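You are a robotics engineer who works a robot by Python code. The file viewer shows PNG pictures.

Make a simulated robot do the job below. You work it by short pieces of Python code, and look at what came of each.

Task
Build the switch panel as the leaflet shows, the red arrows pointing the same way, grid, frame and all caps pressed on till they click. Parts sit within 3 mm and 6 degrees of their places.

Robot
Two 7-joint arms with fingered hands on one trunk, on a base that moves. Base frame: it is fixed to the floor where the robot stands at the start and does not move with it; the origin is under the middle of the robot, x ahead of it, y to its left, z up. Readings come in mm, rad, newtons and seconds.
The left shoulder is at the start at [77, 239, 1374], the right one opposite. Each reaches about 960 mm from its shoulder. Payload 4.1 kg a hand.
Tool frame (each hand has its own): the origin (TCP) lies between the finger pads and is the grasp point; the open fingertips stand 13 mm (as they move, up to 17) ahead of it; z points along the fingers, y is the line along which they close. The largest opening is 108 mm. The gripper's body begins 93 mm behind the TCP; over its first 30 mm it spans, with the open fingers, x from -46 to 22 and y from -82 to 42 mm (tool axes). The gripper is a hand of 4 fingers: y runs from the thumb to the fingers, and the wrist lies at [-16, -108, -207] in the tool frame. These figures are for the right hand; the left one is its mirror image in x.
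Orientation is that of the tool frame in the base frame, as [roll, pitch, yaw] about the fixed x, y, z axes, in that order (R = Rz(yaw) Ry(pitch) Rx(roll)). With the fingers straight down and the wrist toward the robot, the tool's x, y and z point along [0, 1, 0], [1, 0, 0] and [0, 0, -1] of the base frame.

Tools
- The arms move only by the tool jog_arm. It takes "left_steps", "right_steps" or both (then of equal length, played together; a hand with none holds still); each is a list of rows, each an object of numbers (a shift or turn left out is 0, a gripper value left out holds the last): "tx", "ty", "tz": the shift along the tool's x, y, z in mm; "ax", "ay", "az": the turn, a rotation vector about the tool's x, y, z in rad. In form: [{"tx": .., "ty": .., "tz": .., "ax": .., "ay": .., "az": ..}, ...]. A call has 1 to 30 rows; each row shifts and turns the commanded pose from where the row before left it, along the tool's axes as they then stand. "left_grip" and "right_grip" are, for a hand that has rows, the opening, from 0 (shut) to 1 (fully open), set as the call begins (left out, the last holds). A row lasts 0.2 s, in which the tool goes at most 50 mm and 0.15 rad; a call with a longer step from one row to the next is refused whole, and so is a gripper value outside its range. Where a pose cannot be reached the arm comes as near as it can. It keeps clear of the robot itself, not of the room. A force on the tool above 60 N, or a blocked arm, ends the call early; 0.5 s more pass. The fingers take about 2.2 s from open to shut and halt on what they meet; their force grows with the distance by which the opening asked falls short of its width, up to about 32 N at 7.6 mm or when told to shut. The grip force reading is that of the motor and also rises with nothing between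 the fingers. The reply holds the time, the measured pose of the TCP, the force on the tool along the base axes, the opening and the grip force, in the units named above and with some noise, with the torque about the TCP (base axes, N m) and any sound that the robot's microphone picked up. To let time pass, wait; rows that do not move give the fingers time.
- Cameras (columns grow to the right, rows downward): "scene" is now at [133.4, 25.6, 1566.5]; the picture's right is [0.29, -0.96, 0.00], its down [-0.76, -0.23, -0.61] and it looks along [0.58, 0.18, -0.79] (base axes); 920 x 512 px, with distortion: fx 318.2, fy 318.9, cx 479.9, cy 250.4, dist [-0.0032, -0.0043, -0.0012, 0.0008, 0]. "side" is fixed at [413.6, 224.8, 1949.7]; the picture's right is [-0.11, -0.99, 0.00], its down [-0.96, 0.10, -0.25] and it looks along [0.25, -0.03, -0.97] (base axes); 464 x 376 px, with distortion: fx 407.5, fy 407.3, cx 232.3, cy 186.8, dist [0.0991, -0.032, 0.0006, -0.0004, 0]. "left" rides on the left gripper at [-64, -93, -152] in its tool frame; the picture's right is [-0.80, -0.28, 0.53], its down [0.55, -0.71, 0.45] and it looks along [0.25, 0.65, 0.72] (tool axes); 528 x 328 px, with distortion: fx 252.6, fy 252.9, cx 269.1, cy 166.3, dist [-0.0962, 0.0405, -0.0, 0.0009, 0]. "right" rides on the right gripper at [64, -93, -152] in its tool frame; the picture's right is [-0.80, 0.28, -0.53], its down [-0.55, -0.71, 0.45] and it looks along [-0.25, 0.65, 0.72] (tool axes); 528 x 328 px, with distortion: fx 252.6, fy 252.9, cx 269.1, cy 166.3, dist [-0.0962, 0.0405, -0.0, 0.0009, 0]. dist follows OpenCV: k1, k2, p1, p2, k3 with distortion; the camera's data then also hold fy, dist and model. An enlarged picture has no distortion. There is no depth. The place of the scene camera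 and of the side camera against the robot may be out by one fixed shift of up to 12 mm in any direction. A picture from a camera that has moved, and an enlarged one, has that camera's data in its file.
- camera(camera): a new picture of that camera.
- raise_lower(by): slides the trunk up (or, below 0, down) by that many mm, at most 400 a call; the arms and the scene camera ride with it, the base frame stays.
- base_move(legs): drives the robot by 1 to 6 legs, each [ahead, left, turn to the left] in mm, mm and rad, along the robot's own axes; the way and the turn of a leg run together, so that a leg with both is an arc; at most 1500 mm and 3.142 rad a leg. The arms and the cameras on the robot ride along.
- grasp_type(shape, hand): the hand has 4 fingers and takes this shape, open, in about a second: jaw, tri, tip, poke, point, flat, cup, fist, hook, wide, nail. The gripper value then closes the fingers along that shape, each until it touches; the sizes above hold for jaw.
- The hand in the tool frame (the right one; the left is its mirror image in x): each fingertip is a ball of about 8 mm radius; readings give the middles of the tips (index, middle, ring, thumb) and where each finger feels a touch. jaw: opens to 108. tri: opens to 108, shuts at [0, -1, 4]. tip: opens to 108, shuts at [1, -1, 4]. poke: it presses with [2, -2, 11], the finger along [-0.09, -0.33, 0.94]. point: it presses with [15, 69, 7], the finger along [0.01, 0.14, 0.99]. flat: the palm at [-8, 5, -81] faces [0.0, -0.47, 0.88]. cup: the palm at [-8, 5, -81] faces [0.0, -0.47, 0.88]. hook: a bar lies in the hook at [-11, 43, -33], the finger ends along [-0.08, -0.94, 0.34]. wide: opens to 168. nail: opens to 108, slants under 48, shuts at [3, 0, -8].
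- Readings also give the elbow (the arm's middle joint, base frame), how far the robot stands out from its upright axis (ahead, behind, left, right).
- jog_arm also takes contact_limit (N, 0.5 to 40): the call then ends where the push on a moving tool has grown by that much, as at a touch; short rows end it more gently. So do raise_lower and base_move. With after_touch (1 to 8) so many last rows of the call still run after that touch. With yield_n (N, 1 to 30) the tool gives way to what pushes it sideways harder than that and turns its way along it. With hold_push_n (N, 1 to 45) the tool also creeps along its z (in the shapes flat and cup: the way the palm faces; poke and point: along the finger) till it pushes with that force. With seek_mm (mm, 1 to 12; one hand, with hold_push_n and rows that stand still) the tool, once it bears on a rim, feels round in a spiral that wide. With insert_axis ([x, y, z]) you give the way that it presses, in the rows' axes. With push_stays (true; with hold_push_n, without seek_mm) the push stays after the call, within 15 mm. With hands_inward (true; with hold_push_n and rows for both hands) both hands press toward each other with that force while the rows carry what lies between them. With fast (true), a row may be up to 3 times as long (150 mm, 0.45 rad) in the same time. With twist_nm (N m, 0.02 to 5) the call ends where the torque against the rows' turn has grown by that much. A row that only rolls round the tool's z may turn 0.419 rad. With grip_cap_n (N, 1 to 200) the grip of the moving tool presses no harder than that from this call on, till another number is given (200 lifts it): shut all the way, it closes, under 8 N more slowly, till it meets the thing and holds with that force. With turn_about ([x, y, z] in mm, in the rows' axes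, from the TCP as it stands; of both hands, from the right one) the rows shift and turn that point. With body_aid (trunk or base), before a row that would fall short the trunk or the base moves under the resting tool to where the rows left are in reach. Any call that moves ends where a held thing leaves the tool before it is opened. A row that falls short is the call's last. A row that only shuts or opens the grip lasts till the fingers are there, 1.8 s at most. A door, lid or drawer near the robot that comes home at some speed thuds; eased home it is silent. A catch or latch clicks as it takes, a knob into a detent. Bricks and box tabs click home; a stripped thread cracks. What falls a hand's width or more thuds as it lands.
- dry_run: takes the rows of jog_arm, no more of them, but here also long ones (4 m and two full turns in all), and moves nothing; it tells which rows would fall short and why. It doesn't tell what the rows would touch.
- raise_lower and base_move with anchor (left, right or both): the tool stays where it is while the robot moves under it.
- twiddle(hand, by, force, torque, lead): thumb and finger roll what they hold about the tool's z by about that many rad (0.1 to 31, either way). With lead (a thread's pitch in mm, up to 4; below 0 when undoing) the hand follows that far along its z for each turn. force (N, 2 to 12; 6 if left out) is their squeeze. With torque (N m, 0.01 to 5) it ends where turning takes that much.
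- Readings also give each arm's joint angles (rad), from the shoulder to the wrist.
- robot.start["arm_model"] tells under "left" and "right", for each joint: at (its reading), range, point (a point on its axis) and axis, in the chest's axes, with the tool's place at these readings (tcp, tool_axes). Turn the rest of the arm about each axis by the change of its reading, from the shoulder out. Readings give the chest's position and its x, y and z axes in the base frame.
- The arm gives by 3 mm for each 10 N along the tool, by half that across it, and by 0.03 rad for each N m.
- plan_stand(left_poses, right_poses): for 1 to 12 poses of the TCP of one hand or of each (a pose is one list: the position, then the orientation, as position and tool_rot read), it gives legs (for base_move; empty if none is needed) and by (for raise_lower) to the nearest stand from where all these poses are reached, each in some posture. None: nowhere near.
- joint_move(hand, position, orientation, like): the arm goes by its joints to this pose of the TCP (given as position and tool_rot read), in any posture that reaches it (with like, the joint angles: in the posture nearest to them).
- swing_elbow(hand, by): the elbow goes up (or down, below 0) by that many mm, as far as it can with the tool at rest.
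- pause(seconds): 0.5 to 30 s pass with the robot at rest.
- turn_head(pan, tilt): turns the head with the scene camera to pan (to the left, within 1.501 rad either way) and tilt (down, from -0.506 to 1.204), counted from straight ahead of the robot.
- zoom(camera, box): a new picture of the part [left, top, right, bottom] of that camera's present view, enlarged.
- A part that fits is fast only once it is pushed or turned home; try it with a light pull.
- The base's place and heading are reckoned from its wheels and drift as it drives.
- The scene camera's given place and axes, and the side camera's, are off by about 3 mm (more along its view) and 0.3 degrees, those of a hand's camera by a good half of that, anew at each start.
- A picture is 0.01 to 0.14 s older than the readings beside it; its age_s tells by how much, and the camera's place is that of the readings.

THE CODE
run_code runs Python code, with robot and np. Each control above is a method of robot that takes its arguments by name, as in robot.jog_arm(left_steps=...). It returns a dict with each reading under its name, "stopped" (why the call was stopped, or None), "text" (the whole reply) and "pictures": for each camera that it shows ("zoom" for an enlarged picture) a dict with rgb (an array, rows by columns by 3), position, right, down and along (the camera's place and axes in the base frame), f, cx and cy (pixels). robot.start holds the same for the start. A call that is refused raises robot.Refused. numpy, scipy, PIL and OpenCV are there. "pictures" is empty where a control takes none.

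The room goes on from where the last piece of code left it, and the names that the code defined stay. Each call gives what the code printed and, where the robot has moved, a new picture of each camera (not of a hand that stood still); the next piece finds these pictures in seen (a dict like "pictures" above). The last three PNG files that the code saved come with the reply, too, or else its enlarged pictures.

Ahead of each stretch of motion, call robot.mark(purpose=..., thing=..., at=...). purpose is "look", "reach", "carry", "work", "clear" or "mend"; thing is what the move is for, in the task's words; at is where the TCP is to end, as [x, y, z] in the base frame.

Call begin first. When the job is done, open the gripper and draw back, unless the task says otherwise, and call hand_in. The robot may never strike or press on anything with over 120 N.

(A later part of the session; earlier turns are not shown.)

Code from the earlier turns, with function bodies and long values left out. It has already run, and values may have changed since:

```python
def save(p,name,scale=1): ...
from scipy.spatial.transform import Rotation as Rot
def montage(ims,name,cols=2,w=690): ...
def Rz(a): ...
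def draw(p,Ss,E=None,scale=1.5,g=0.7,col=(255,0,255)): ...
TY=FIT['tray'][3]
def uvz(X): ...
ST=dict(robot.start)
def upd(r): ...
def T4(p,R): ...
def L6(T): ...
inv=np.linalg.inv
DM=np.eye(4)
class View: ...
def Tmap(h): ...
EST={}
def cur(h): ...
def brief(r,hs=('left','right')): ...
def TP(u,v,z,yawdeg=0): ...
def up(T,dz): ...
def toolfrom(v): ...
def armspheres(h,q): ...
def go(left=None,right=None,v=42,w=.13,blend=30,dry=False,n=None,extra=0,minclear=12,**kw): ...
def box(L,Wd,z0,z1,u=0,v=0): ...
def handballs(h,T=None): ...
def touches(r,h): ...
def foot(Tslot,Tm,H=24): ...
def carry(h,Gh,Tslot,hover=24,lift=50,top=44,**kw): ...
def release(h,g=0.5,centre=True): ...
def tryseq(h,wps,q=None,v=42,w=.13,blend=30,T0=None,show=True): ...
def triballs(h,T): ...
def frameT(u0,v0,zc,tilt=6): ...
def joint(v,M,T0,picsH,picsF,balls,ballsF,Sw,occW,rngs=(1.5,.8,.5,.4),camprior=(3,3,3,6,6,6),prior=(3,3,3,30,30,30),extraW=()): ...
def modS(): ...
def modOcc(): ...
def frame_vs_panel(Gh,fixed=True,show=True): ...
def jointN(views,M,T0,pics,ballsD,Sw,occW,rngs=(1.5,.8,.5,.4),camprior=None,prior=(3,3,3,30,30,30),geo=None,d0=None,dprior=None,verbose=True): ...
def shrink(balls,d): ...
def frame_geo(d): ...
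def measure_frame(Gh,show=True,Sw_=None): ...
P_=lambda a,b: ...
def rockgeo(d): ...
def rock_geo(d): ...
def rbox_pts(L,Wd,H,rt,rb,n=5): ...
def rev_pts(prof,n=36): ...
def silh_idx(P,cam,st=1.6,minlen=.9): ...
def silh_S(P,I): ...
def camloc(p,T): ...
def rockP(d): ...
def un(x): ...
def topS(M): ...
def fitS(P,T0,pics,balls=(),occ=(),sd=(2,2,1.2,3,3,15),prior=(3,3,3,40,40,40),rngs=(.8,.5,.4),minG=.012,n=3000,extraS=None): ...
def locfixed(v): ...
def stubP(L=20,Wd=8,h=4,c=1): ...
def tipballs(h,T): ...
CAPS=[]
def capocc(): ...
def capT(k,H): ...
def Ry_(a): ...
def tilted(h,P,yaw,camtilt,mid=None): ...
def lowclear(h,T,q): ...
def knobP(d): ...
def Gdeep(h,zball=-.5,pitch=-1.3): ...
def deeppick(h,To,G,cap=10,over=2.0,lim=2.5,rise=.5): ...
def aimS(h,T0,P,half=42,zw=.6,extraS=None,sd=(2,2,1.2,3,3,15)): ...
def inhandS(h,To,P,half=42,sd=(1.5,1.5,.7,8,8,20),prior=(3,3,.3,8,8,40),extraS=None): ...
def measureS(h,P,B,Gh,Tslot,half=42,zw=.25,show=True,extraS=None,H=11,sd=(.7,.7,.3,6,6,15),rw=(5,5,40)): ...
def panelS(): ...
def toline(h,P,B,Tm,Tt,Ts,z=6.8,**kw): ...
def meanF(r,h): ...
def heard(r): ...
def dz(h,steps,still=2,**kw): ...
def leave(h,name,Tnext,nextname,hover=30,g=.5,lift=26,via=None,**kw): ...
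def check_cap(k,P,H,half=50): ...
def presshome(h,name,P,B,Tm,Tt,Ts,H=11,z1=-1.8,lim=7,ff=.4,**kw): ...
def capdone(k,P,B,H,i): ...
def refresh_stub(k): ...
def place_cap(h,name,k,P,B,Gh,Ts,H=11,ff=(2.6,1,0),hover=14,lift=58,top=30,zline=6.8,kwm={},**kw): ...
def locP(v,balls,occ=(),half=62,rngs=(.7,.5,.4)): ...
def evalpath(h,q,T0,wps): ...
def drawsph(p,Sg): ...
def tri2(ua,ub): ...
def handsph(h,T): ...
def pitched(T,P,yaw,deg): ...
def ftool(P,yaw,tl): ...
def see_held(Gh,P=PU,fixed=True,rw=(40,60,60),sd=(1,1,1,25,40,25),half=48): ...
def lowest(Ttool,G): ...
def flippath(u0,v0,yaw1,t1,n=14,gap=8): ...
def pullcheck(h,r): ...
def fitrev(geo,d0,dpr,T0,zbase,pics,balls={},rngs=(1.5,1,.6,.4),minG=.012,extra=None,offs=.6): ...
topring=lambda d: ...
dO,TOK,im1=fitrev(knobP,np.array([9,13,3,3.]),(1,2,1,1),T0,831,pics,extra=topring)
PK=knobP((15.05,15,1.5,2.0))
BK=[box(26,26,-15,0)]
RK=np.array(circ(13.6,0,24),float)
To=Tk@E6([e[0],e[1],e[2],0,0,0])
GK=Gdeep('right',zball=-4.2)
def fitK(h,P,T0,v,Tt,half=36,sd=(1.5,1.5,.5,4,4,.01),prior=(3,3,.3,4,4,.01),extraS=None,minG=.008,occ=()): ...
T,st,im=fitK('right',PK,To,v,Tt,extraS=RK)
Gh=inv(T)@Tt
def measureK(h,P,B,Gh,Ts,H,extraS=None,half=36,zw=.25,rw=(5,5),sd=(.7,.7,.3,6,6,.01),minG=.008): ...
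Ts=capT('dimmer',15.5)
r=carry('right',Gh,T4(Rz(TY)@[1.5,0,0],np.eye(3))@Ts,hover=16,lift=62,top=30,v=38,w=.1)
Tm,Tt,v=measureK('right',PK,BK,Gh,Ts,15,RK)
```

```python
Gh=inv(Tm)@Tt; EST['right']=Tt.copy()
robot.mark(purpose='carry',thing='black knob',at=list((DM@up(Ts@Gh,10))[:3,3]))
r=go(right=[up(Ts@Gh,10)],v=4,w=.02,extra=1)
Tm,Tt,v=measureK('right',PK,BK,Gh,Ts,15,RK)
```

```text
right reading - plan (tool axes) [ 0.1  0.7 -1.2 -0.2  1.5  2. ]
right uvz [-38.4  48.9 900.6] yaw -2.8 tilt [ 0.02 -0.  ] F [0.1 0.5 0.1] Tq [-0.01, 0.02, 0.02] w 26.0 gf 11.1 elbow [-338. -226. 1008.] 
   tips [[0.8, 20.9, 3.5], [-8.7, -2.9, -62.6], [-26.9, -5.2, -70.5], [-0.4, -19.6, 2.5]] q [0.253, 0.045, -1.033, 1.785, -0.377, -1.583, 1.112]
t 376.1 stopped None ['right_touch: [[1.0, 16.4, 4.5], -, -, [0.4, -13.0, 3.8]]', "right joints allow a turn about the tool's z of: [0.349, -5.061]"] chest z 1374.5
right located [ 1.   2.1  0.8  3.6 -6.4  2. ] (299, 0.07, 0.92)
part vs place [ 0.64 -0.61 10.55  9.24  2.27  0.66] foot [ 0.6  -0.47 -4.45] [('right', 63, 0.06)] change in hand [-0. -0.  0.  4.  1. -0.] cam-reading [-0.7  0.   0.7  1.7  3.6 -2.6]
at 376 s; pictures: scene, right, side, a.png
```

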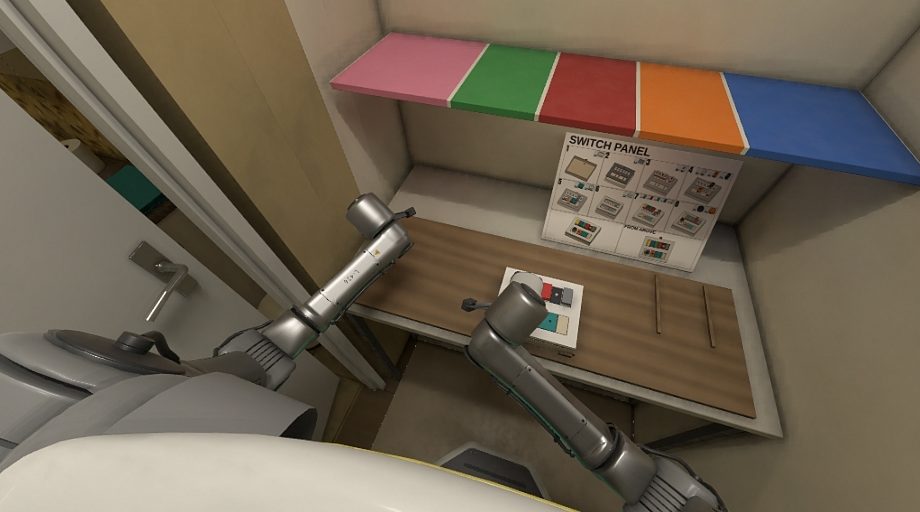

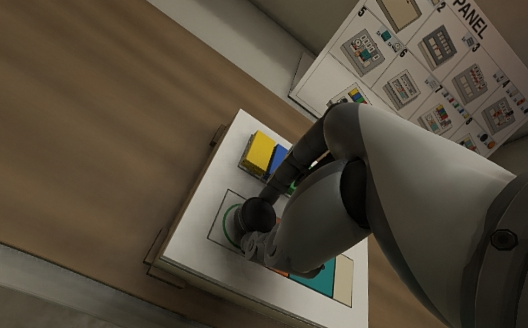

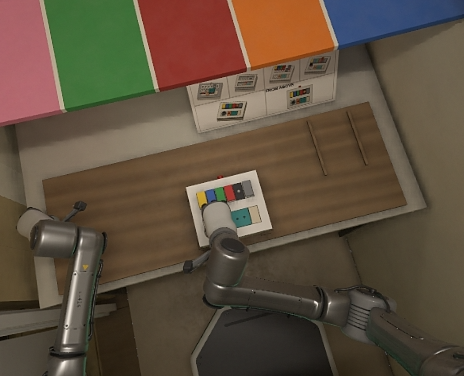

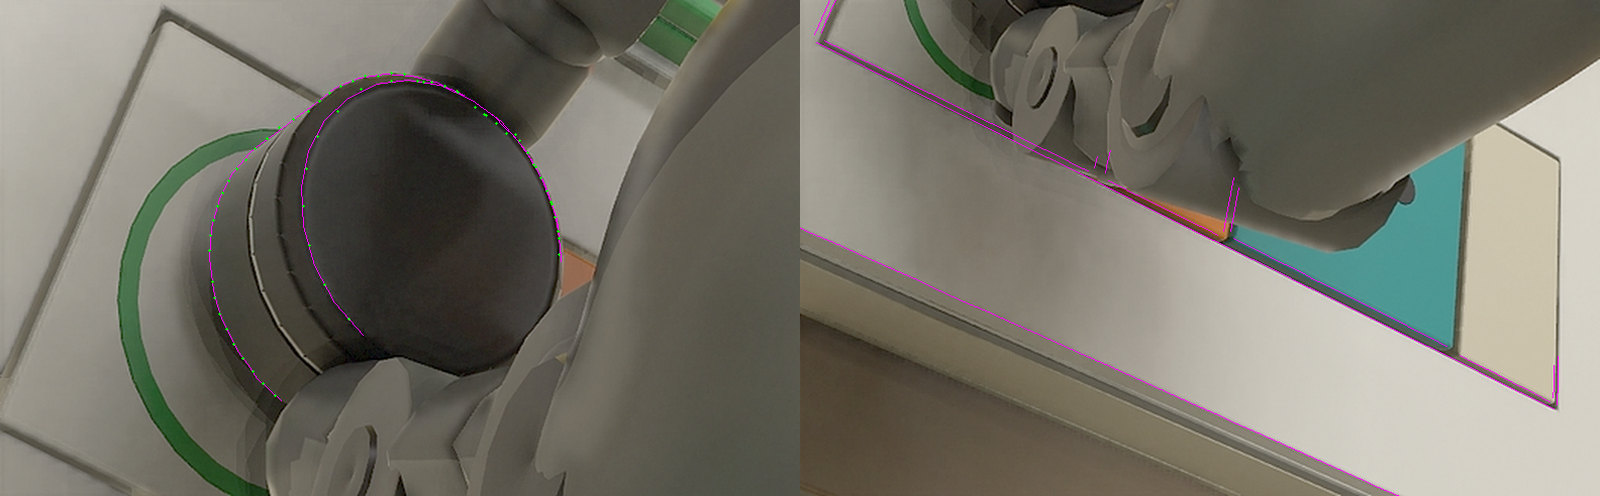

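```python
r=presshome('right','black knob',PK,BK,Tm,Tt,Ts,H=15,ff=.2)
print(r['text'][-600:])
Gh=inv(Tm)@Tt
Tm2,Tt2,v=measureK('right',PK,BK,Gh,Ts,15,RK)
```

```text
right uvz [-39.2  47.8 891. ] yaw -2.8 tilt [ 0.02 -0.  ] F [ 0.7 -1.3  2.8] Tq [0.01, 0.03, 0.0] w 26.0 gf 10.7 elbow [-335. -230. 1007.] 
   tips [[0.8, 20.9, 3.5], [-8.7, -2.9, -62.6], [-26.9, -5.2, -70.5], [-0.4, -19.6, 2.5]] q [0.255, 0.058, -1.047, 1.763, -0.372, -1.56, 1.138]
t 378.0 stopped stopped in row 7 (right hand): the force on the tool changed by as much as was asked; the commanded pose now lies on the row's line, as far along as the tool got ['right_touch: [[0.4, 15.4, 4.1], -, -, [0.0, -14.4, 3.9]]', "right joints allow a turn about the tool's z of: [0.349, -5.061]", 'heard: snap', "stopped in row 7 (right hand): the force on the tool changed by as much as was asked; the commanded pose now lies on the row's line, as far along as the tool got"] chest z 1374.4
went down 9.6 of 10.5 ['heard: snap'] [[0.4, 15.4, 4.1], None, None, [0.0, -14.4, 3.9]]
1.047, 1.763, -0.372, -1.56, 1.138]
right_elbow: [335.3, -62.1, 1007.1]
right joints allow a turn about the tool's z of: [0.349, -5.061]
trunk travel left (down, up): [-882.0, 58.0]
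robot x, y, heading: [119.5, 132.1, 0.142]
stands out: [631.0, 289.0, 514.0, 309.0]
chest position: [123.3, 137.8, 1374.4]
chest axes: [[0.9896, 0.1435, -0.0024], [-0.1435, 0.9896, -0.0013], [0.0022, 0.0016, 1.0]]
head pan, tilt: [0.297, 0.913]
heard: snap
stopped in row 7 (right hand): the force on the tool changed by as much as was asked; the commanded pose now lies on the row's line, as far along as the tool got
right located [ 0.5  2.1  0.1  4.3 -2.   0.8] (226, 0.07, 0.83)
part vs place [ 0.34 -1.14  0.16  3.59 -2.74  0.04] foot [  0.38  -1.08 -14.84] [('right', 62, 0.06)] change in hand [-0.3 -0.2  0.2 -1.4 -1.3 -0. ] cam-reading [ 0.1  0.7  1.7 -2.2 -0.4 -2. ]
at 378 s; pictures: scene, right, side, a.png
```

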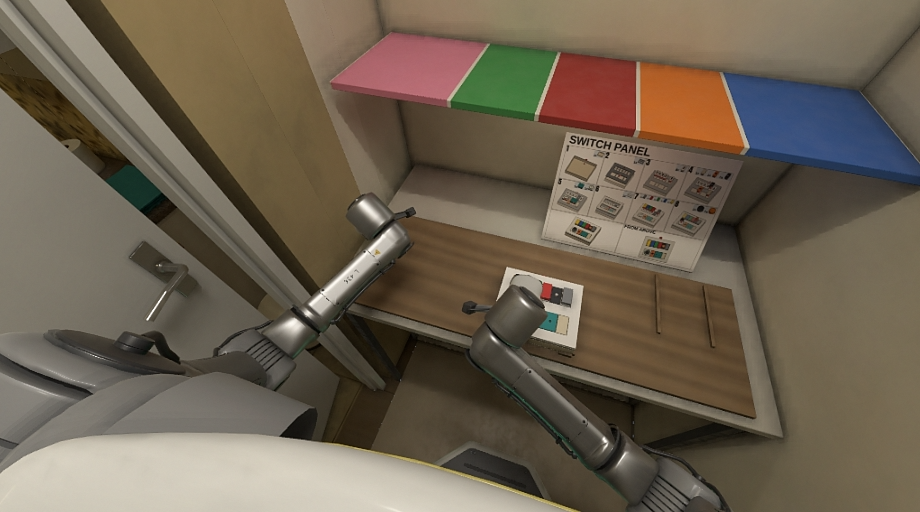

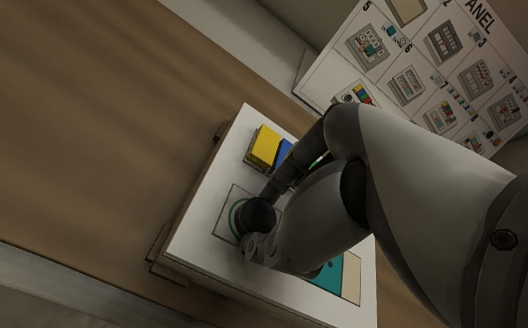

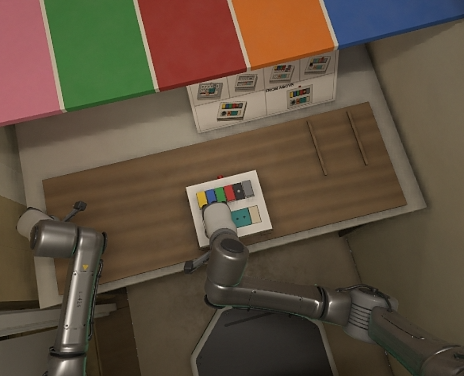

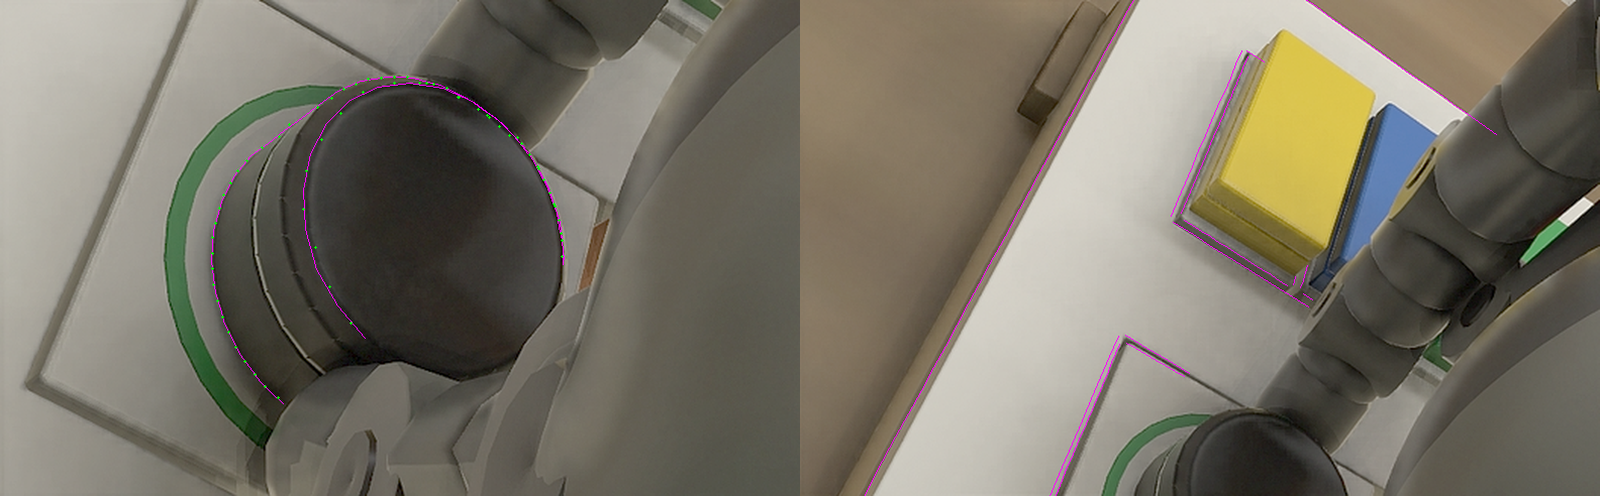

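```python
robot.mark(purpose='work',thing='black knob',at=list((DM@up(Tmap('right'),2))[:3,3]))
r2=pullcheck('right',r)
Gh=inv(Tm2)@Tt2
Tm3,Tt3,v=measureK('right',PK,BK,Gh,Ts,15,RK)
```

```text
z 892.2 F [-0.2  -0.05 -4.71] w 26.0 [[0.8, 16.1, 3.3], None, None, [-0.1, -13.7, 2.4]] [] None
right located [-2.3  0.7 -0.2  3.1  2.9 -2. ] (245, 0.06, 0.82)
part vs place [-0.27  0.3   1.83  4.46  1.76 -0.47] foot [ -0.29   0.37 -13.17] [('right', 62, 0.07)] change in hand [-0.7  0.4 -0.3  5.3  2.8 -0. ] cam-reading [ 1.5  0.8  0.9 -1.7 -4.  -0.6]
at 380 s; pictures: scene, side, a.png
```

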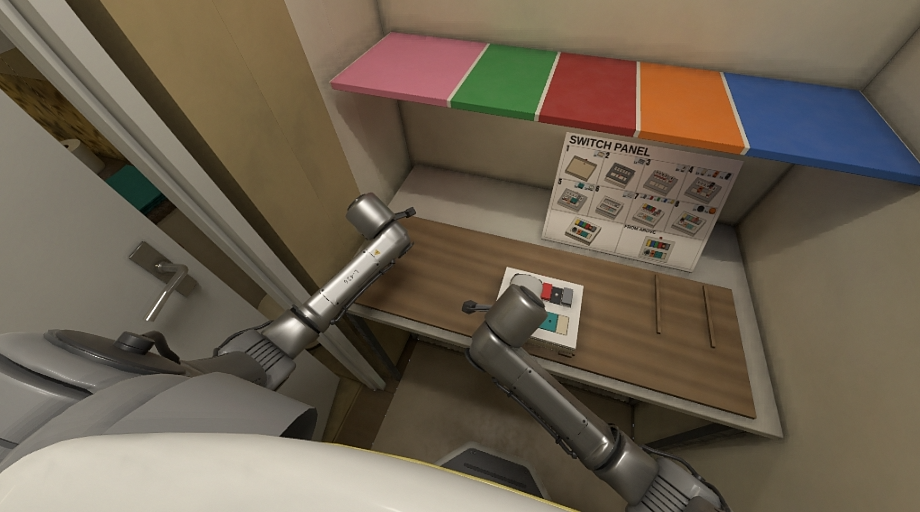

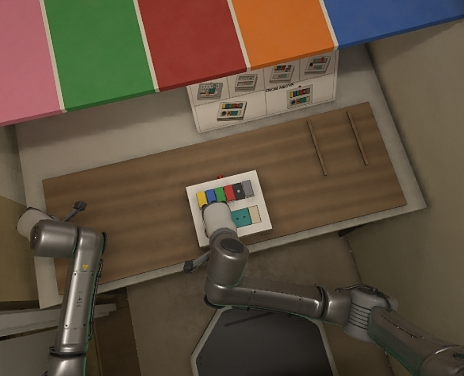

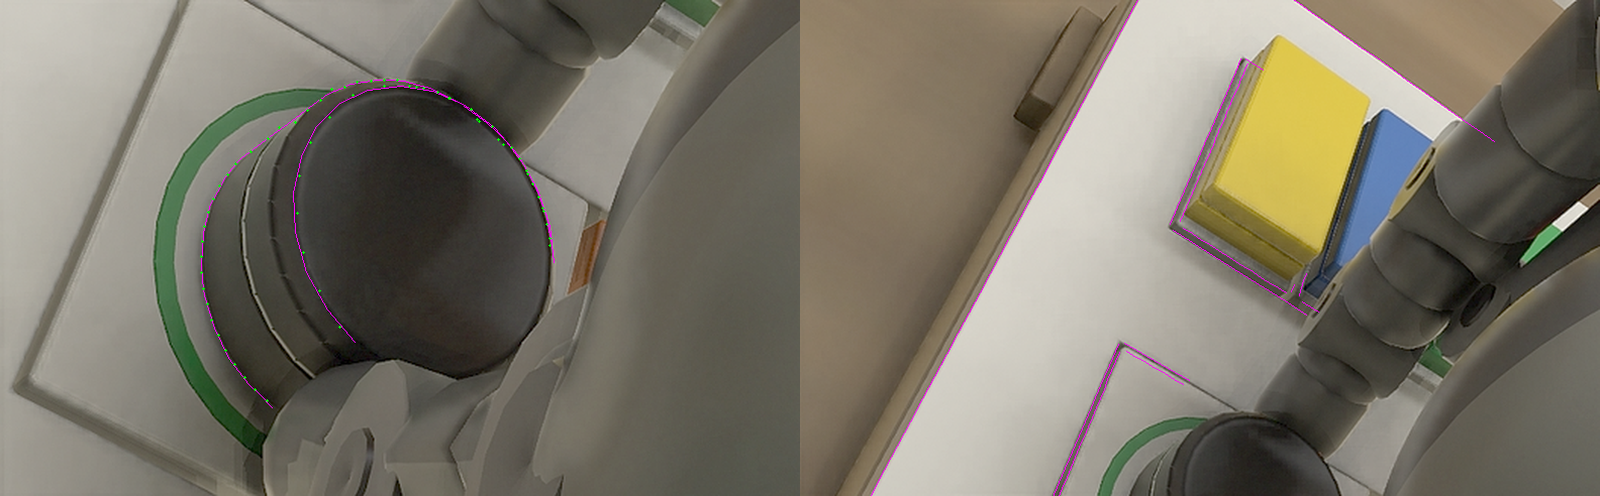

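```python
robot.mark(purpose='clear',thing='black knob',at=list((DM@up(Tmap('right'),2))[:3,3]))
r=release('right',.45)
PO=knobP(dO); RO=topring(dO)
print(uvz(TOK[:3,3]), dO)
T1=aimS('left',TOK,PO,half=34,extraS=RO,sd=(2,2,1.2,3,3,.01))
print(uvz(T1[:3,3]), L6(inv(EST['left'])@T1).round(1))
brief(ST,['left']) if False else None
print(ST['left_fingertips'], ST['left_gripper_width'])
```

```text
right uvz [-36.6  48.5 895.7] yaw -2.7 tilt [ 0.02 -0.01] F [0.3 0.2 0. ] Tq [-0.05, -0.02, 0.05] w 49.4 gf 0.2 elbow [-336. -231. 1008.] 
   tips [[-0.4, 32.3, 3.5], [-10.2, -3.9, -51.3], [-27.0, -8.3, -59.7], [-2.9, -31.5, 3.5]] q [0.258, 0.054, -1.042, 1.772, -0.37, -1.569, 1.129]
t 382.2 stopped None ["right joints allow a turn about the tool's z of: [0.349, -5.061]"] chest z 1374.4
[ 67.89 450.17 844.29] [ 9.4  13.29  3.3   3.43]
seen - map [ 0.33 -1.08  0.56  0.75 -0.31 -1.07] [('left', 49, 0.06)] cam-reading [-2.7 -0.9 -1.7 -1.6  1.4 -1.1]
[ 68.23 449.09 844.85] [   0.1   -0.2   28.2 1066.9 2953.6   -2.6]
[[-0.6, 21.9, -8.5], [8.4, -4.2, -51.3], [26.6, -7.7, -59.2], [0.1, -22.9, -9.0]] 30.4
at 382 s; pictures: scene, right, side, c.png
```

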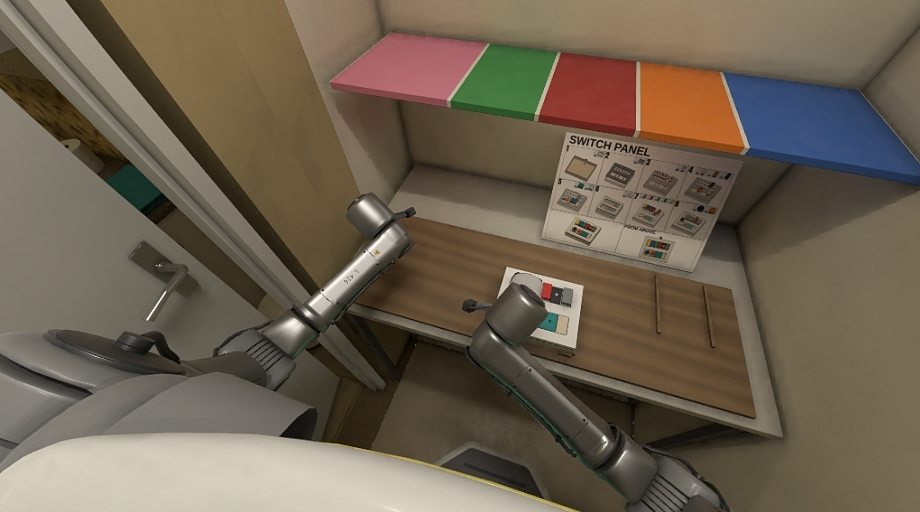

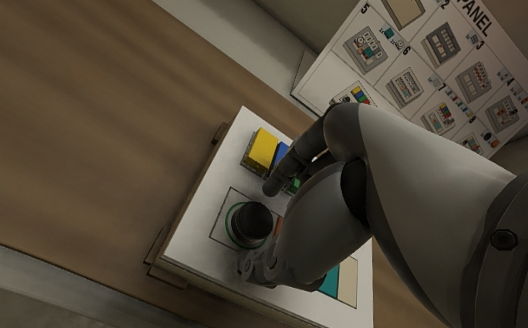

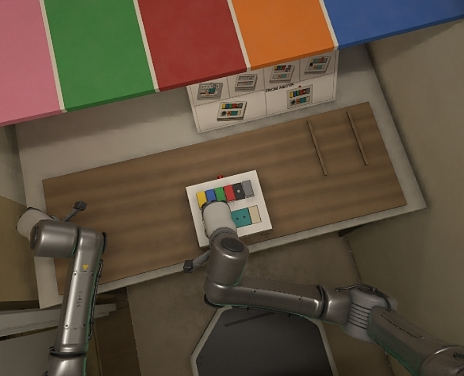

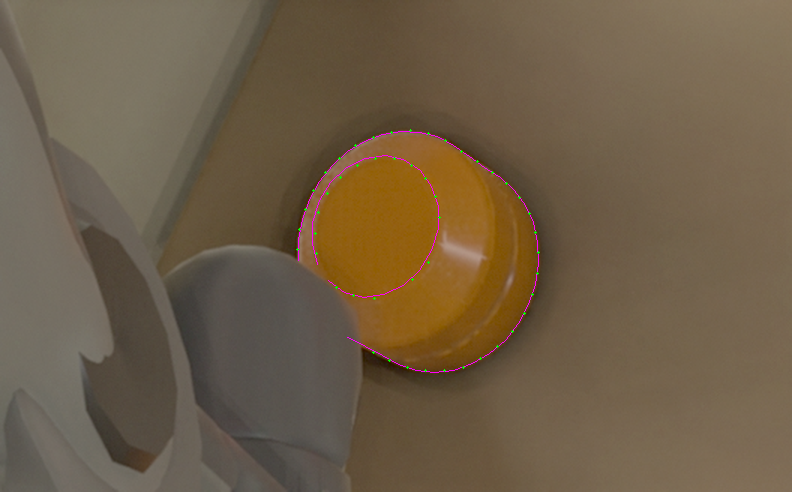

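```python
CAPS.append((Ts.copy(),PK,BK))
TOK2=T1.copy()
Tl=EST['left'].copy()
loc=(inv(Tl)@TOK2)[:3,3]; print(loc, 'tool z axis',Tl[:3,2])
# grasp pose: keep the orientation, knob axis through tool (-0.9,-0.5), knob's foot at tool z=+1
foot_w=TOK2[:3,3]-[0,0,13.3]
Tg=Tl.copy(); Tg[:3,3]=foot_w-Tl[:3,:3]@np.array([-0.9,-0.5,1.0]); print(uvz(Tg[:3,3]))
Tr=cur('right')
for (u,v_,z,y) in [(-50,-260,950,-20),(-60,-240,950,-10),(-50,-260,950,-35),(-80,-230,960,-25)]:
    print(u,v_,z,y); tryseq('right',[up(Tr,45),TP(u,v_,z,y)],blend=22)
# left carry
Tsl=capT(5,13.8); print(uvz(Tsl[:3,3]))
for y in (0,10):
    Tp=TP(*uvz(Tsl[:3,3])[:2],875,y)
    tryseq('left',[Tg,up(Tg,75),up(Tp,45),Tp],blend=20)
```

```text
[ 0.06 -0.21 28.2 ] tool z axis [-0. -0. -1.]
[ 67.86 450.06 832.55]
-50 -260 950 -20
11 rows err 0.0 jm 0.26 {'rightwall': 56} [ 0.    0.46 -0.55  2.25 -0.15 -1.63  0.98] elbow [-422. -399. 1025.]
-60 -240 950 -10
10 rows err 0.0 jm 0.22 {'rightwall': 35} [-0.    0.53 -0.6   2.29 -0.08 -1.56  0.92] elbow [-425. -420. 1034.]
-50 -260 950 -35
11 rows err 0.0 jm 0.24 {} [ 0.02  0.32 -0.52  2.19 -0.32 -1.77  1.09] elbow [-415. -349. 1007.]
-80 -230 960 -25
10 rows err 0.0 jm 0.21 {} [-0.02  0.36 -0.62  2.3  -0.3  -1.76  1.02] elbow [-434. -361. 1010.]
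[ 36.11 -37.35 888.3 ]
17 rows err 0.0 jm 0.43 {'leftwall': 37} [ 0.39  0.09 -0.95  1.6  -0.2  -1.41  1.08] elbow [-284.  235. 1026.]
17 rows err 0.0 jm 0.37 {'leftwall': 37} [ 0.38  0.03 -0.92  1.55 -0.29 -1.49  1.21] elbow [-289.  211. 1024.]
at 382 s; pictures: none, as the robot has not moved
```

```python
Tp=TP(*uvz(Tsl[:3,3])[:2],875,0)
ql=tryseq('left',[Tg,up(Tg,75),up(Tp,45),Tp],blend=20,show=False); sl=armspheres('left',ql)
for (u,v_,z,y) in [(-50,-260,950,-35),(-50,-300,950,-40),(-50,-330,950,-45),(-70,-310,950,-40),(-40,-320,940,-40)]:
    print(u,v_,z,y,end=' '); q=tryseq('right',[up(Tr,45),TP(u,v_,z,y)],blend=22); sr=armspheres('right',q)
    print('   arms',round((np.linalg.norm(sl[0][:,None]-sr[0][None],axis=2)-sl[1][:,None]-sr[1][None]).min()))
```

```text
-50 -260 950 -35 11 rows err 0.0 jm 0.24 {} [ 0.02  0.32 -0.52  2.19 -0.32 -1.77  1.09] elbow [-415. -349. 1007.]
   arms 36
-50 -300 950 -40 11 rows err 0.0 jm 0.23 {} [-0.    0.35 -0.44  2.18 -0.29 -1.77  1.11] elbow [-422. -361. 1010.]
   arms 58
-50 -330 950 -45 12 rows err 0.0 jm 0.23 {} [-0.01  0.35 -0.37  2.17 -0.28 -1.77  1.12] elbow [-424. -364. 1011.]
   arms 74
-70 -310 950 -40 12 rows err 0.0 jm 0.24 {} [-0.06  0.37 -0.43  2.23 -0.29 -1.76  1.1 ] elbow [-444. -368. 1012.]
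   arms 72
-40 -320 940 -40 12 rows err 0.0 jm 0.27 {} [-0.    0.38 -0.4   2.14 -0.24 -1.71  1.11] elbow [-422. -374. 1015.]
   arms 69
at 382 s; pictures: none, as the robot has not moved
```

```python
Trest=TP(-65,-315,955,-44)
robot.mark(purpose='clear',thing='black knob',at=list((DM@Trest)[:3,3]))
r=go(right=[up(Tr,45),Trest],left=[up(Tg,25),up(Tg,14)],blend=22,extra=1)
T1=aimS('left',TOK2,PO,half=34,extraS=RO,sd=(1.5,1.5,1.,3,3,.01))
print(uvz(T1[:3,3]), (inv(EST['left'])@T1)[:3,3].round(1))
import shutil; shutil.copy('c.png','d.png')
check_cap('dimmer',PK,15.5)
```

```text
12 rows; clear {'-err': 0, 'leftwall': 37} {'left': ([0.17, 0.5, -0.29, 1.54, -0.08, -1.33, 1.25], [-350.0, 407.0, 1045.0]), 'right': ([-0.03, 0.33, -0.4, 2.21, -0.32, -1.8, 1.11], [-434.0, -357.0, 1008.0])} 
left reading - plan (tool axes) [ 2.4 -0.2 -0.1  1.6 -1.4  1.1]
right reading - plan (tool axes) [-0.7 -0.1 -1.   1.9  4.   0.7]
left uvz [ 65.9 451.5 846.7] yaw 50.2 tilt [-0. -0.] F [0.9 0.4 0.8] Tq [-0.04, -0.01, 0.03] w 30.4 gf 0.0 elbow [-352.  413. 1045.] 
   tips [[-0.6, 21.9, -8.5], [8.4, -4.2, -51.3], [26.6, -7.7, -59.2], [0.1, -22.9, -9.0]] q [0.161, 0.51, -0.298, 1.566, -0.073, -1.339, 1.255]
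right uvz [ -65.6 -315.5  956. ] yaw -44.0 tilt [0. 0.] F [-0.2 -0.2  0.8] Tq [0.0, 0.02, -0.01] w 49.4 gf 0.0 elbow [-435. -375. 1018.] 
   tips [[-0.4, 32.3, 3.5], [-10.2, -3.9, -51.3], [-27.0, -8.3, -59.7], [-2.9, -31.5, 3.5]] q [-0.033, 0.396, -0.442, 2.236, -0.279, -1.815, 1.182]
t 385.4 stopped None ["left joints allow a turn about the tool's z of: [4.189, -2.269]", "right joints allow a turn about the tool's z of: [0.698, -5.236]"] chest z 1374.9
seen - map [ 0.33  1.29 -0.03  0.83 -0.27  0.15] [('left', 46, 0.04)] cam-reading [-1.6  1.6 -0.6 -0.8  0.7 -0.4]
[ 68.56 450.38 844.82] [-1.1 -0.8  2.5]
scene [ 0.3  1.3 -1.   0.8 -1.1 -1.9] (556, 0.05, 0.96)
side [ 0.1  0.5 -1.   0.6 -0.2 -3.4] (515, 0.06, 0.97)
dimmer cap vs place [ -0.4   -0.27   0.91   3.8  -12.73   3.8 ] [('scene', 71, 0.07), ('side', 64, 0.05)]
at 385 s; pictures: scene, right, left, side, c.png, d.png
```

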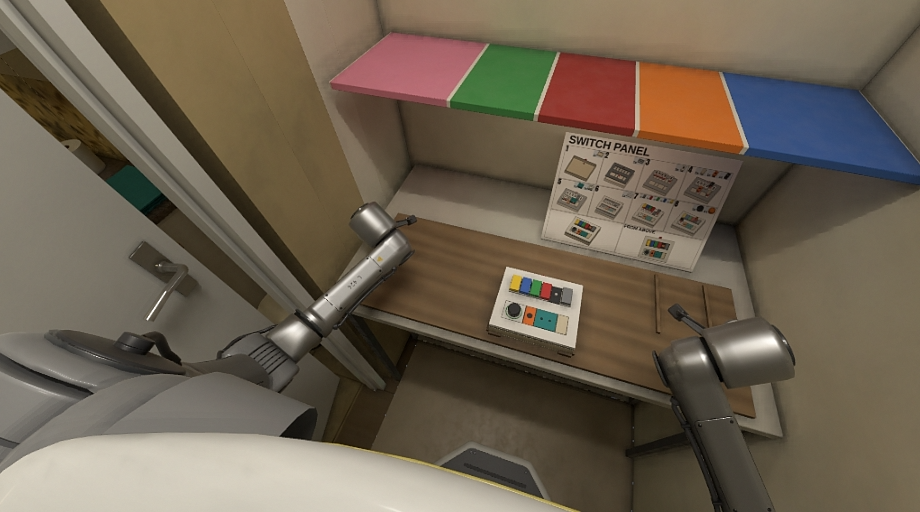

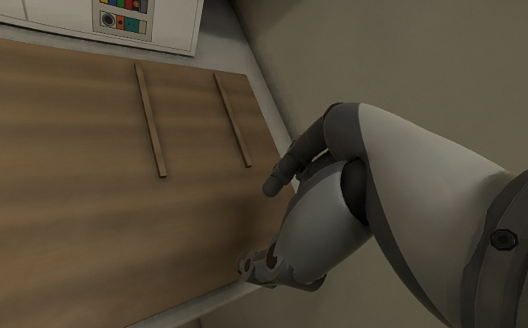

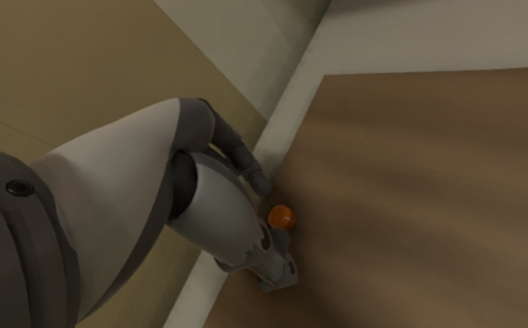

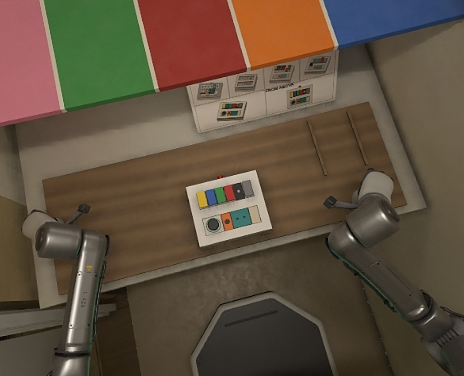

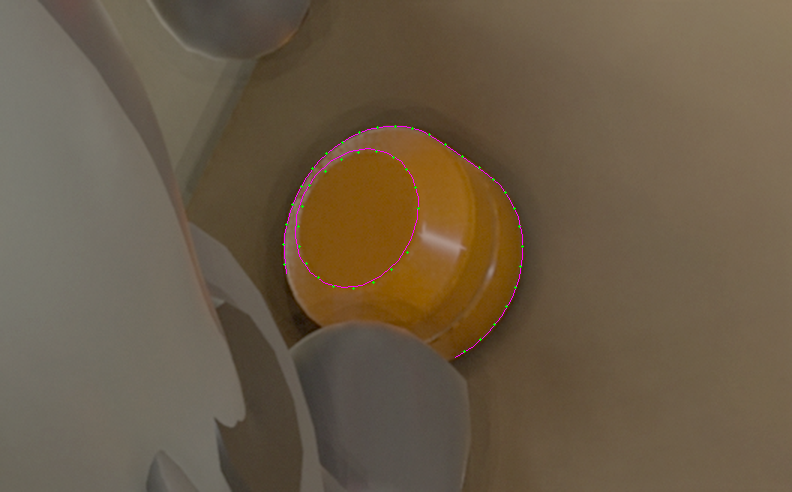

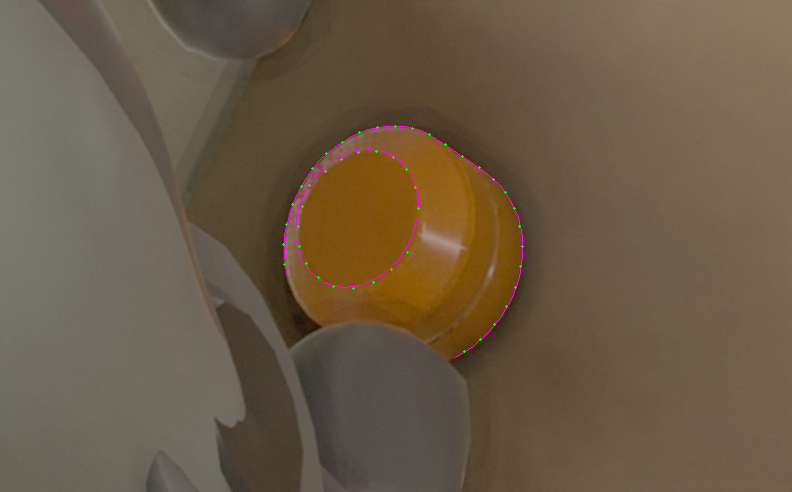

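```python
Tl=EST['left'].copy(); TOK2=T1.copy()
Tg=Tl.copy(); Tg[:3,3]=TOK2[:3,3]-[0,0,13.3]-Tl[:3,:3]@np.array([-0.9,-0.5,1.0])
robot.mark(purpose='reach',thing='orange knob',at=list((DM@Tg)[:3,3]))
r=go(left=[up(Tg,5),up(Tg,-2.5)],v=3.5,blend=1,contact_limit=2.5)
print(r['stopped'],touches(r,'left'),Tmap('left')[2,3])
T1=aimS('left',TOK2,PO,half=34,extraS=RO,sd=(1.5,1.5,1.,3,3,.01))
print(uvz(T1[:3,3]), (inv(EST['left'])@T1)[:3,3].round(1))
```

```text
left uvz [ 65.8 450.7 835.5] yaw 50.2 tilt [-0. -0.] F [0.1 0.8 1.1] Tq [0.06, 0.01, -0.01] w 30.5 gf 0.1 elbow [-354.  409. 1046.] 
   tips [[-0.6, 21.9, -8.5], [8.4, -4.2, -51.3], [26.6, -7.7, -59.2], [0.1, -22.9, -9.0]] q [0.159, 0.497, -0.305, 1.531, -0.089, -1.307, 1.267]
t 387.2 stopped stopped in row 6 (left hand): the force on the tool changed by as much as was asked; the commanded pose now lies on the row's line, as far along as the tool got ['left_touch: [[-5.3, 19.9, 0.5], -, -, -]', "left joints allow a turn about the tool's z of: [2.967, -2.094]", "stopped in row 6 (left hand): the force on the tool changed by as much as was asked; the commanded pose now lies on the row's line, as far along as the tool got"] chest z 1374.9
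stopped in row 6 (left hand): the force on the tool changed by as much as was asked; the commanded pose now lies on the row's line, as far along as the tool got [[-5.3, 19.9, 0.5], None, None, None] 835.5035732928108
seen - map [-1.26 -1.09 -0.24  0.1  -0.28  0.04] [('left', 47, 0.04)] cam-reading [-1.6 -0.5  1.4 -1.6  0.5 -2. ]
[ 67.3  449.3  844.58] [ -0.4   0.3 -10.5]
at 387 s; pictures: scene, left, side, c.png
```

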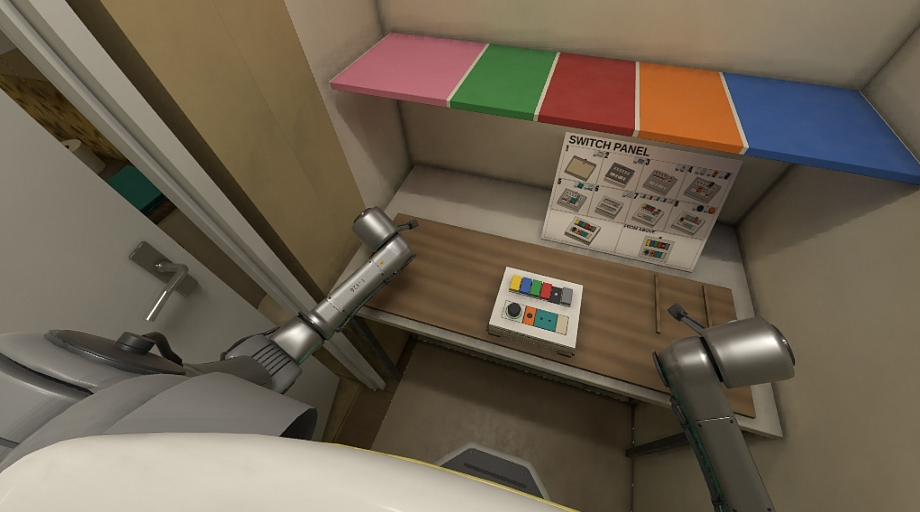

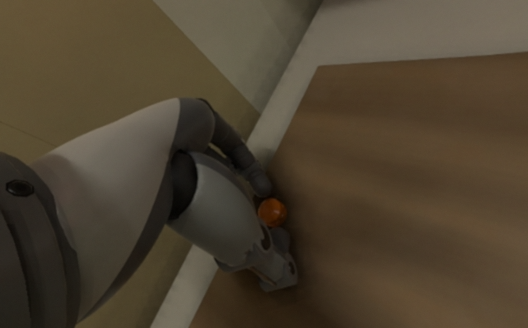

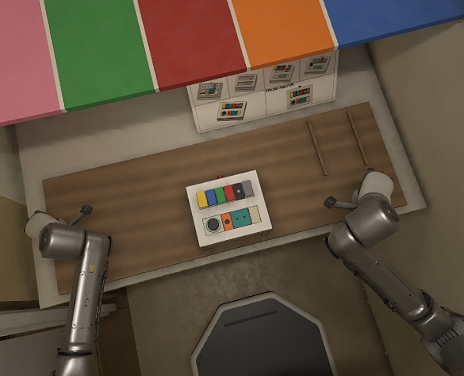

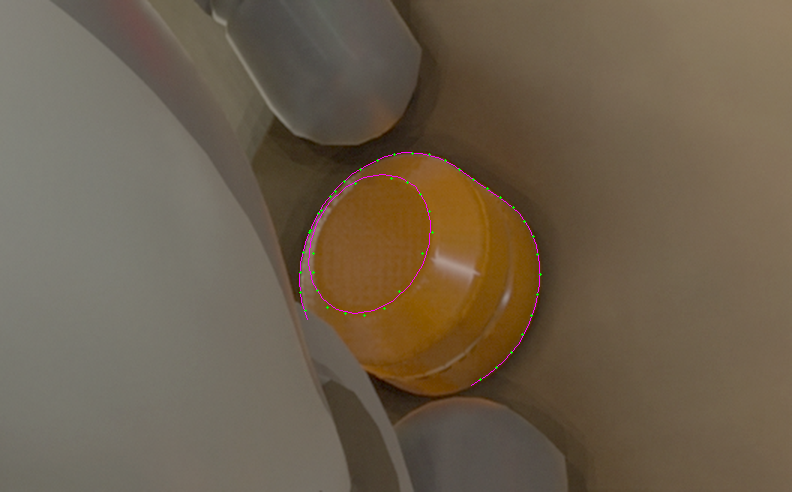

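```python
r=upd(robot.jog_arm(left_steps=[{'tz':0},{'tz':0}],left_grip=0,grip_cap_n=8)); EST.pop('left',None)
if r['left_gripper_force']<6: r=upd(robot.jog_arm(left_steps=[{'tz':0}],left_grip=0))
brief(r,['left'])
T1=aimS('left',T1,PO,half=30,extraS=RO,sd=(1.5,1.5,1.,3,3,.01))
print(uvz(T1[:3,3]), (inv(EST['left'])@T1)[:3,3].round(1))
```

```text
left uvz [ 65.  451.  833.2] yaw 50.2 tilt [-0. -0.] F [ 0.1  0.2 -0.8] Tq [-0.02, 0.02, -0.01] w 15.9 gf 8.1 elbow [-354.  409. 1046.] 
   tips [[-1.9, 14.1, -8.2], [8.6, -4.1, -58.4], [27.0, -6.5, -65.5], [-0.7, -16.1, -9.2]] q [0.159, 0.497, -0.305, 1.531, -0.087, -1.307, 1.265]
t 388.9 stopped None ['left_mean force: [0.4, 0.31, 1.32]', 'left_touch: [[-2.0, 9.0, -7.9], -, -, [-1.3, -10.2, -9.0]]', 'right_mean force: [0.01, 0.15, 0.03]', "left joints allow a turn about the tool's z of: [2.967, -2.094]"] chest z 1374.9
seen - map [-0.43 -0.58 -0.39  0.18 -0.07 -0.05] [('left', 30, 0.07)] cam-reading [-2.3 -0.3 -0.3 -1.2  0.2 -1.8]
[ 66.87 448.71 844.19] [ -0.6  -0.3 -10.7]
at 389 s; pictures: scene, left, side, c.png
```

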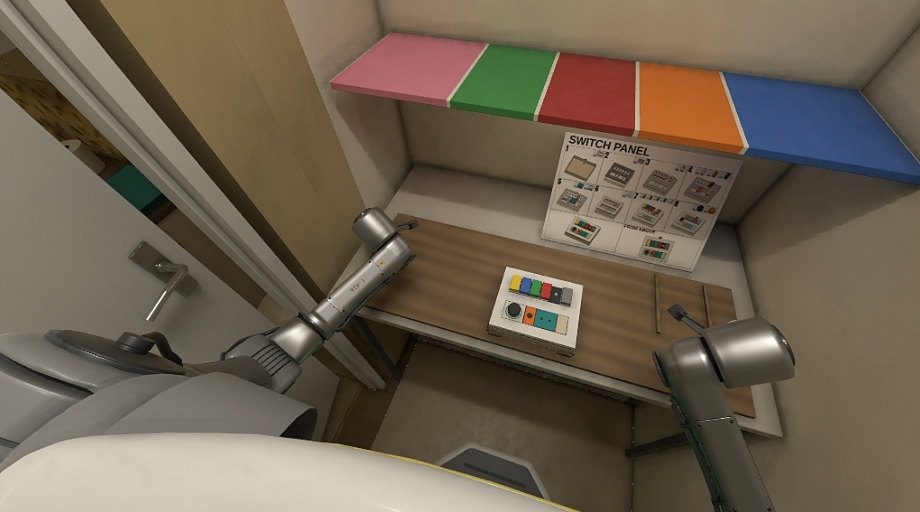

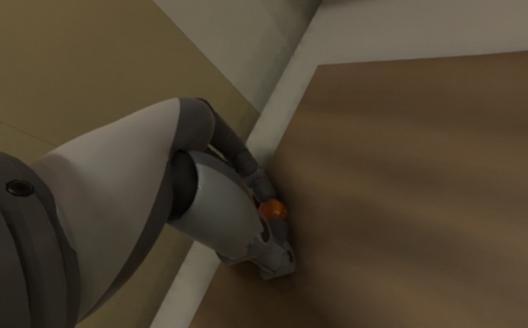

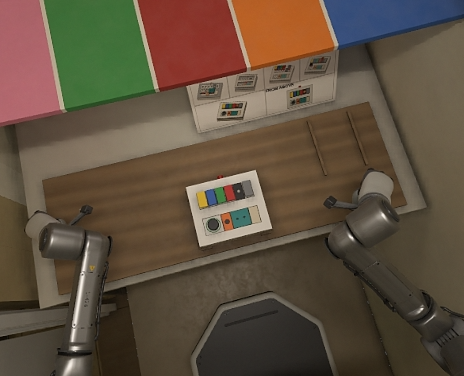

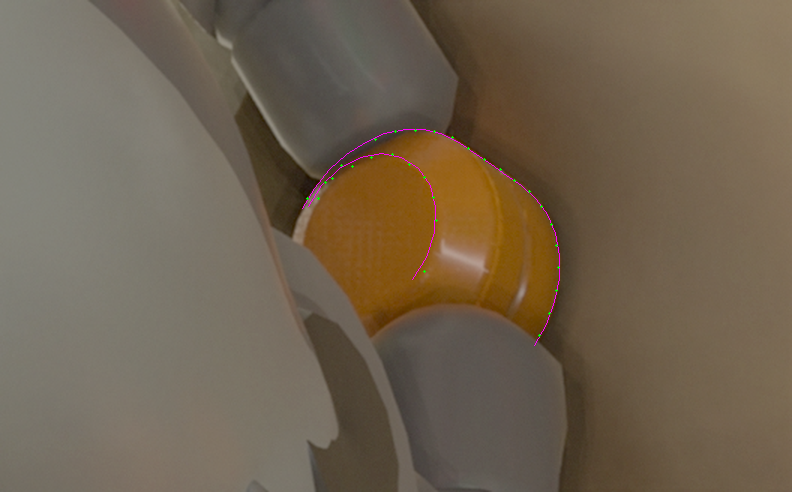

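```python
Gh=inv(T1)@EST['left']
robot.mark(purpose='carry',thing='orange knob',at=list((DM@up(Tmap('left'),7))[:3,3]))
r=dz('left',[-2.5,-4],still=2); print(r['left_fingertips'],r['left_gripper_force'])
v=View('left'); Tt=toolfrom(v); T0=Tt@inv(Gh)
T,st,im=fitK('left',PO,T0,v,Tt,30,(1,1,1,4,4,.01),(2,2,.6,5,5,.01),RO); save(im[0],'c.png')
print(L6(inv(T0)@T).round(1),st,(inv(Tt)@T)[:3,3].round(1),uvz(T[:3,3]))
```

```text
z 840.2 F [0.47 0.23 0.1 ] w 15.9 [[-2.2, 8.8, -8.2], None, None, [-1.5, -10.2, -8.8]] [] None
[[-1.9, 14.1, -8.2], [9.1, -2.8, -63.8], [26.7, -5.4, -70.4], [-0.7, -16.1, -9.2]] 7.7
[ 0.   0.  -0.1  1.4 -1.8 -0. ] [('left', 28, 0.04)] [ -0.6  -0.2 -10.6] [ 68.44 450.51 851.9 ]
at 390 s; pictures: scene, left, side, c.png
```

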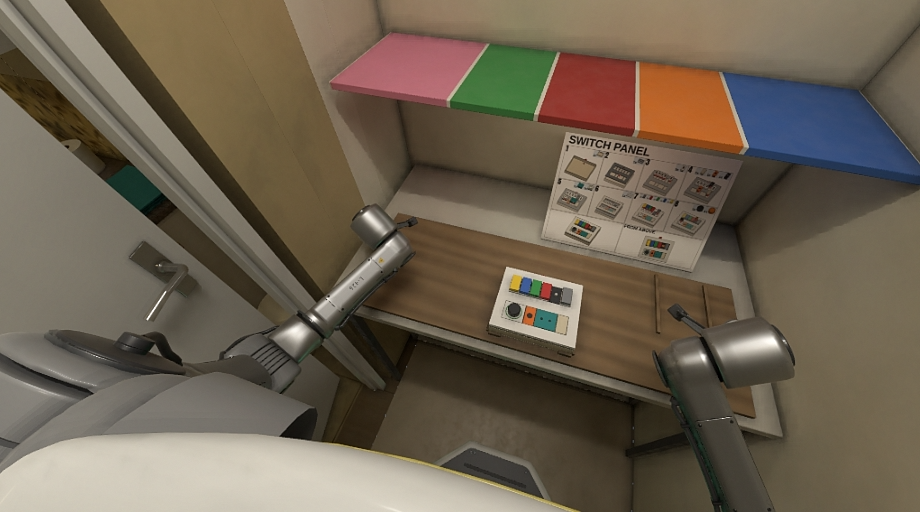

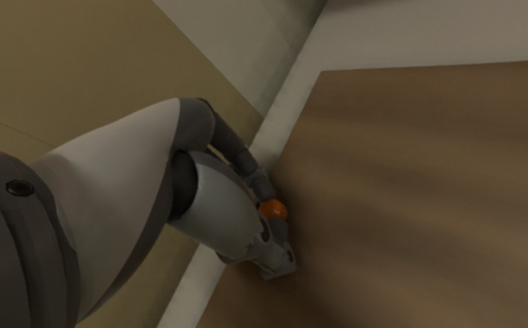

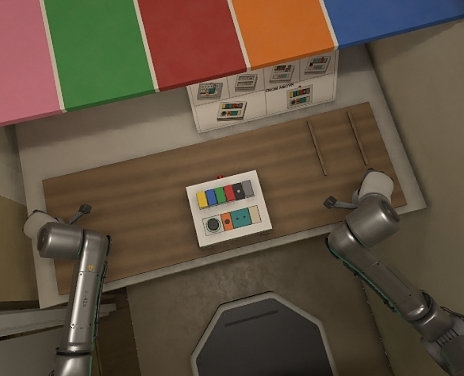

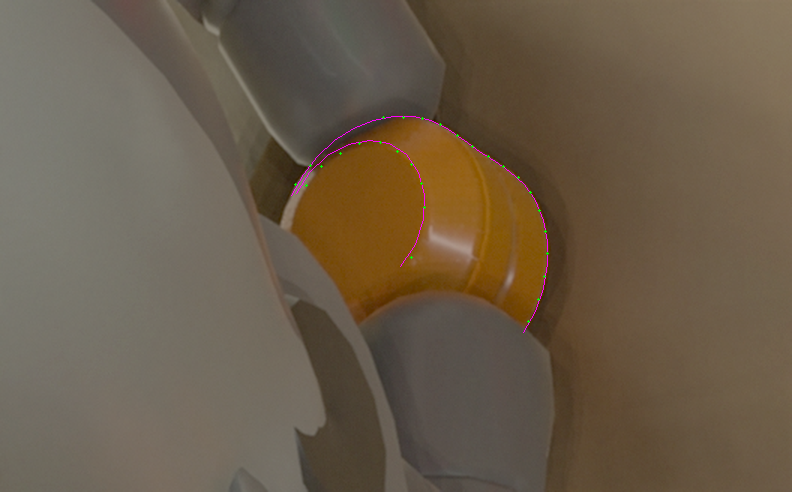

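```python
Tsl=capT(5,13.8)
Rrel=TP(0,0,0,0)[:3,:3].T@Tsl[:3,:3]          # part axes in the tool when the hand has yaw 0
Tpart=T4(T[:3,3],np.eye(3))
yaw_now=np.arctan2(Tt[1,1],Tt[0,1])-np.arctan2(TP(0,0,0,0)[1,1],TP(0,0,0,0)[0,1])
Tpart[:3,:3]=Rot.from_rotvec([0,0,yaw_now]).as_matrix()@Tsl[:3,:3]
Gh=inv(Tpart)@Tt; EST['left']=Tt.copy(); Tpl=Tsl@Gh
print(np.degrees(yaw_now),uvz(Tpl[:3,3]),L6(inv(TP(*uvz(Tpl[:3,3]),0))@Tpl).round(1))
robot.mark(purpose='carry',thing='orange knob',at=list((DM@up(Tpl,17))[:3,3]))
r=go(left=[up(Tt,72),up(Tpl,42),up(Tpl,17)],blend=[30,14],extra=1,v=38)
BO=box(18.8,18.8,-13.3,0)
Tm,Tt,v=measureK('left',PO,BO,Gh,Tsl,13.3,RO,half=32)
```

```text
50.18622999882277 [ 36.31 -36.75 877.73] [-0.  -0.   0.   3.9  0.   0. ]
17 rows; clear {'-err': 0, 'leftwall': 36, 'arms': 62} {'left': ([0.39, 0.09, -0.93, 1.65, -0.19, -1.47, 1.06], [-279.0, 233.0, 1028.0])} 
left reading - plan (tool axes) [-3.1 -4.4  3.4 -0.8  1.9 -4.4]
left uvz [ 31.9 -39.9 891.3] yaw 0.3 tilt [-0.  0.] F [ 0.6 -0.1  1. ] Tq [-0.03, -0.02, 0.0] w 14.1 gf 7.9 elbow [-260.  253. 1036.] 
   tips [[-1.9, 14.1, -8.2], [9.1, -1.8, -64.3], [27.7, -3.4, -71.4], [-1.0, -15.3, -9.0]] q [0.447, 0.152, -1.028, 1.677, -0.134, -1.489, 1.173]
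t 394.6 stopped None ['left_touch: [[-1.9, 9.1, -8.1], -, -, [-0.4, -9.3, -8.4]]', "left joints allow a turn about the tool's z of: [4.363, -0.698]"] chest z 1375.2
Traceback (most recent call last):
  File "code185", line 11, in <module>
    Tm,Tt,v=measureK('left',PO,BO,Gh,Tsl,13.3,RO,half=32)
            ~~~~~~~~^^^^^^^^^^^^^^^^^^^^^^^^^^^^^^^^^^^^^
  File "code173", line 3, in measureK
    v=View(h); Tt=toolfrom(v); T0=Tt@inv(Gh); pics,S=locP(v,handballs(h,Tt),[(T0,[(a-3,b+3) for a,b in B])]); Tt=toolfrom(v); T0=Tt@inv(Gh)
                                                                                                ^^^
ValueError: too many values to unpack (expected 2)
at 395 s; pictures: scene, left, side
```

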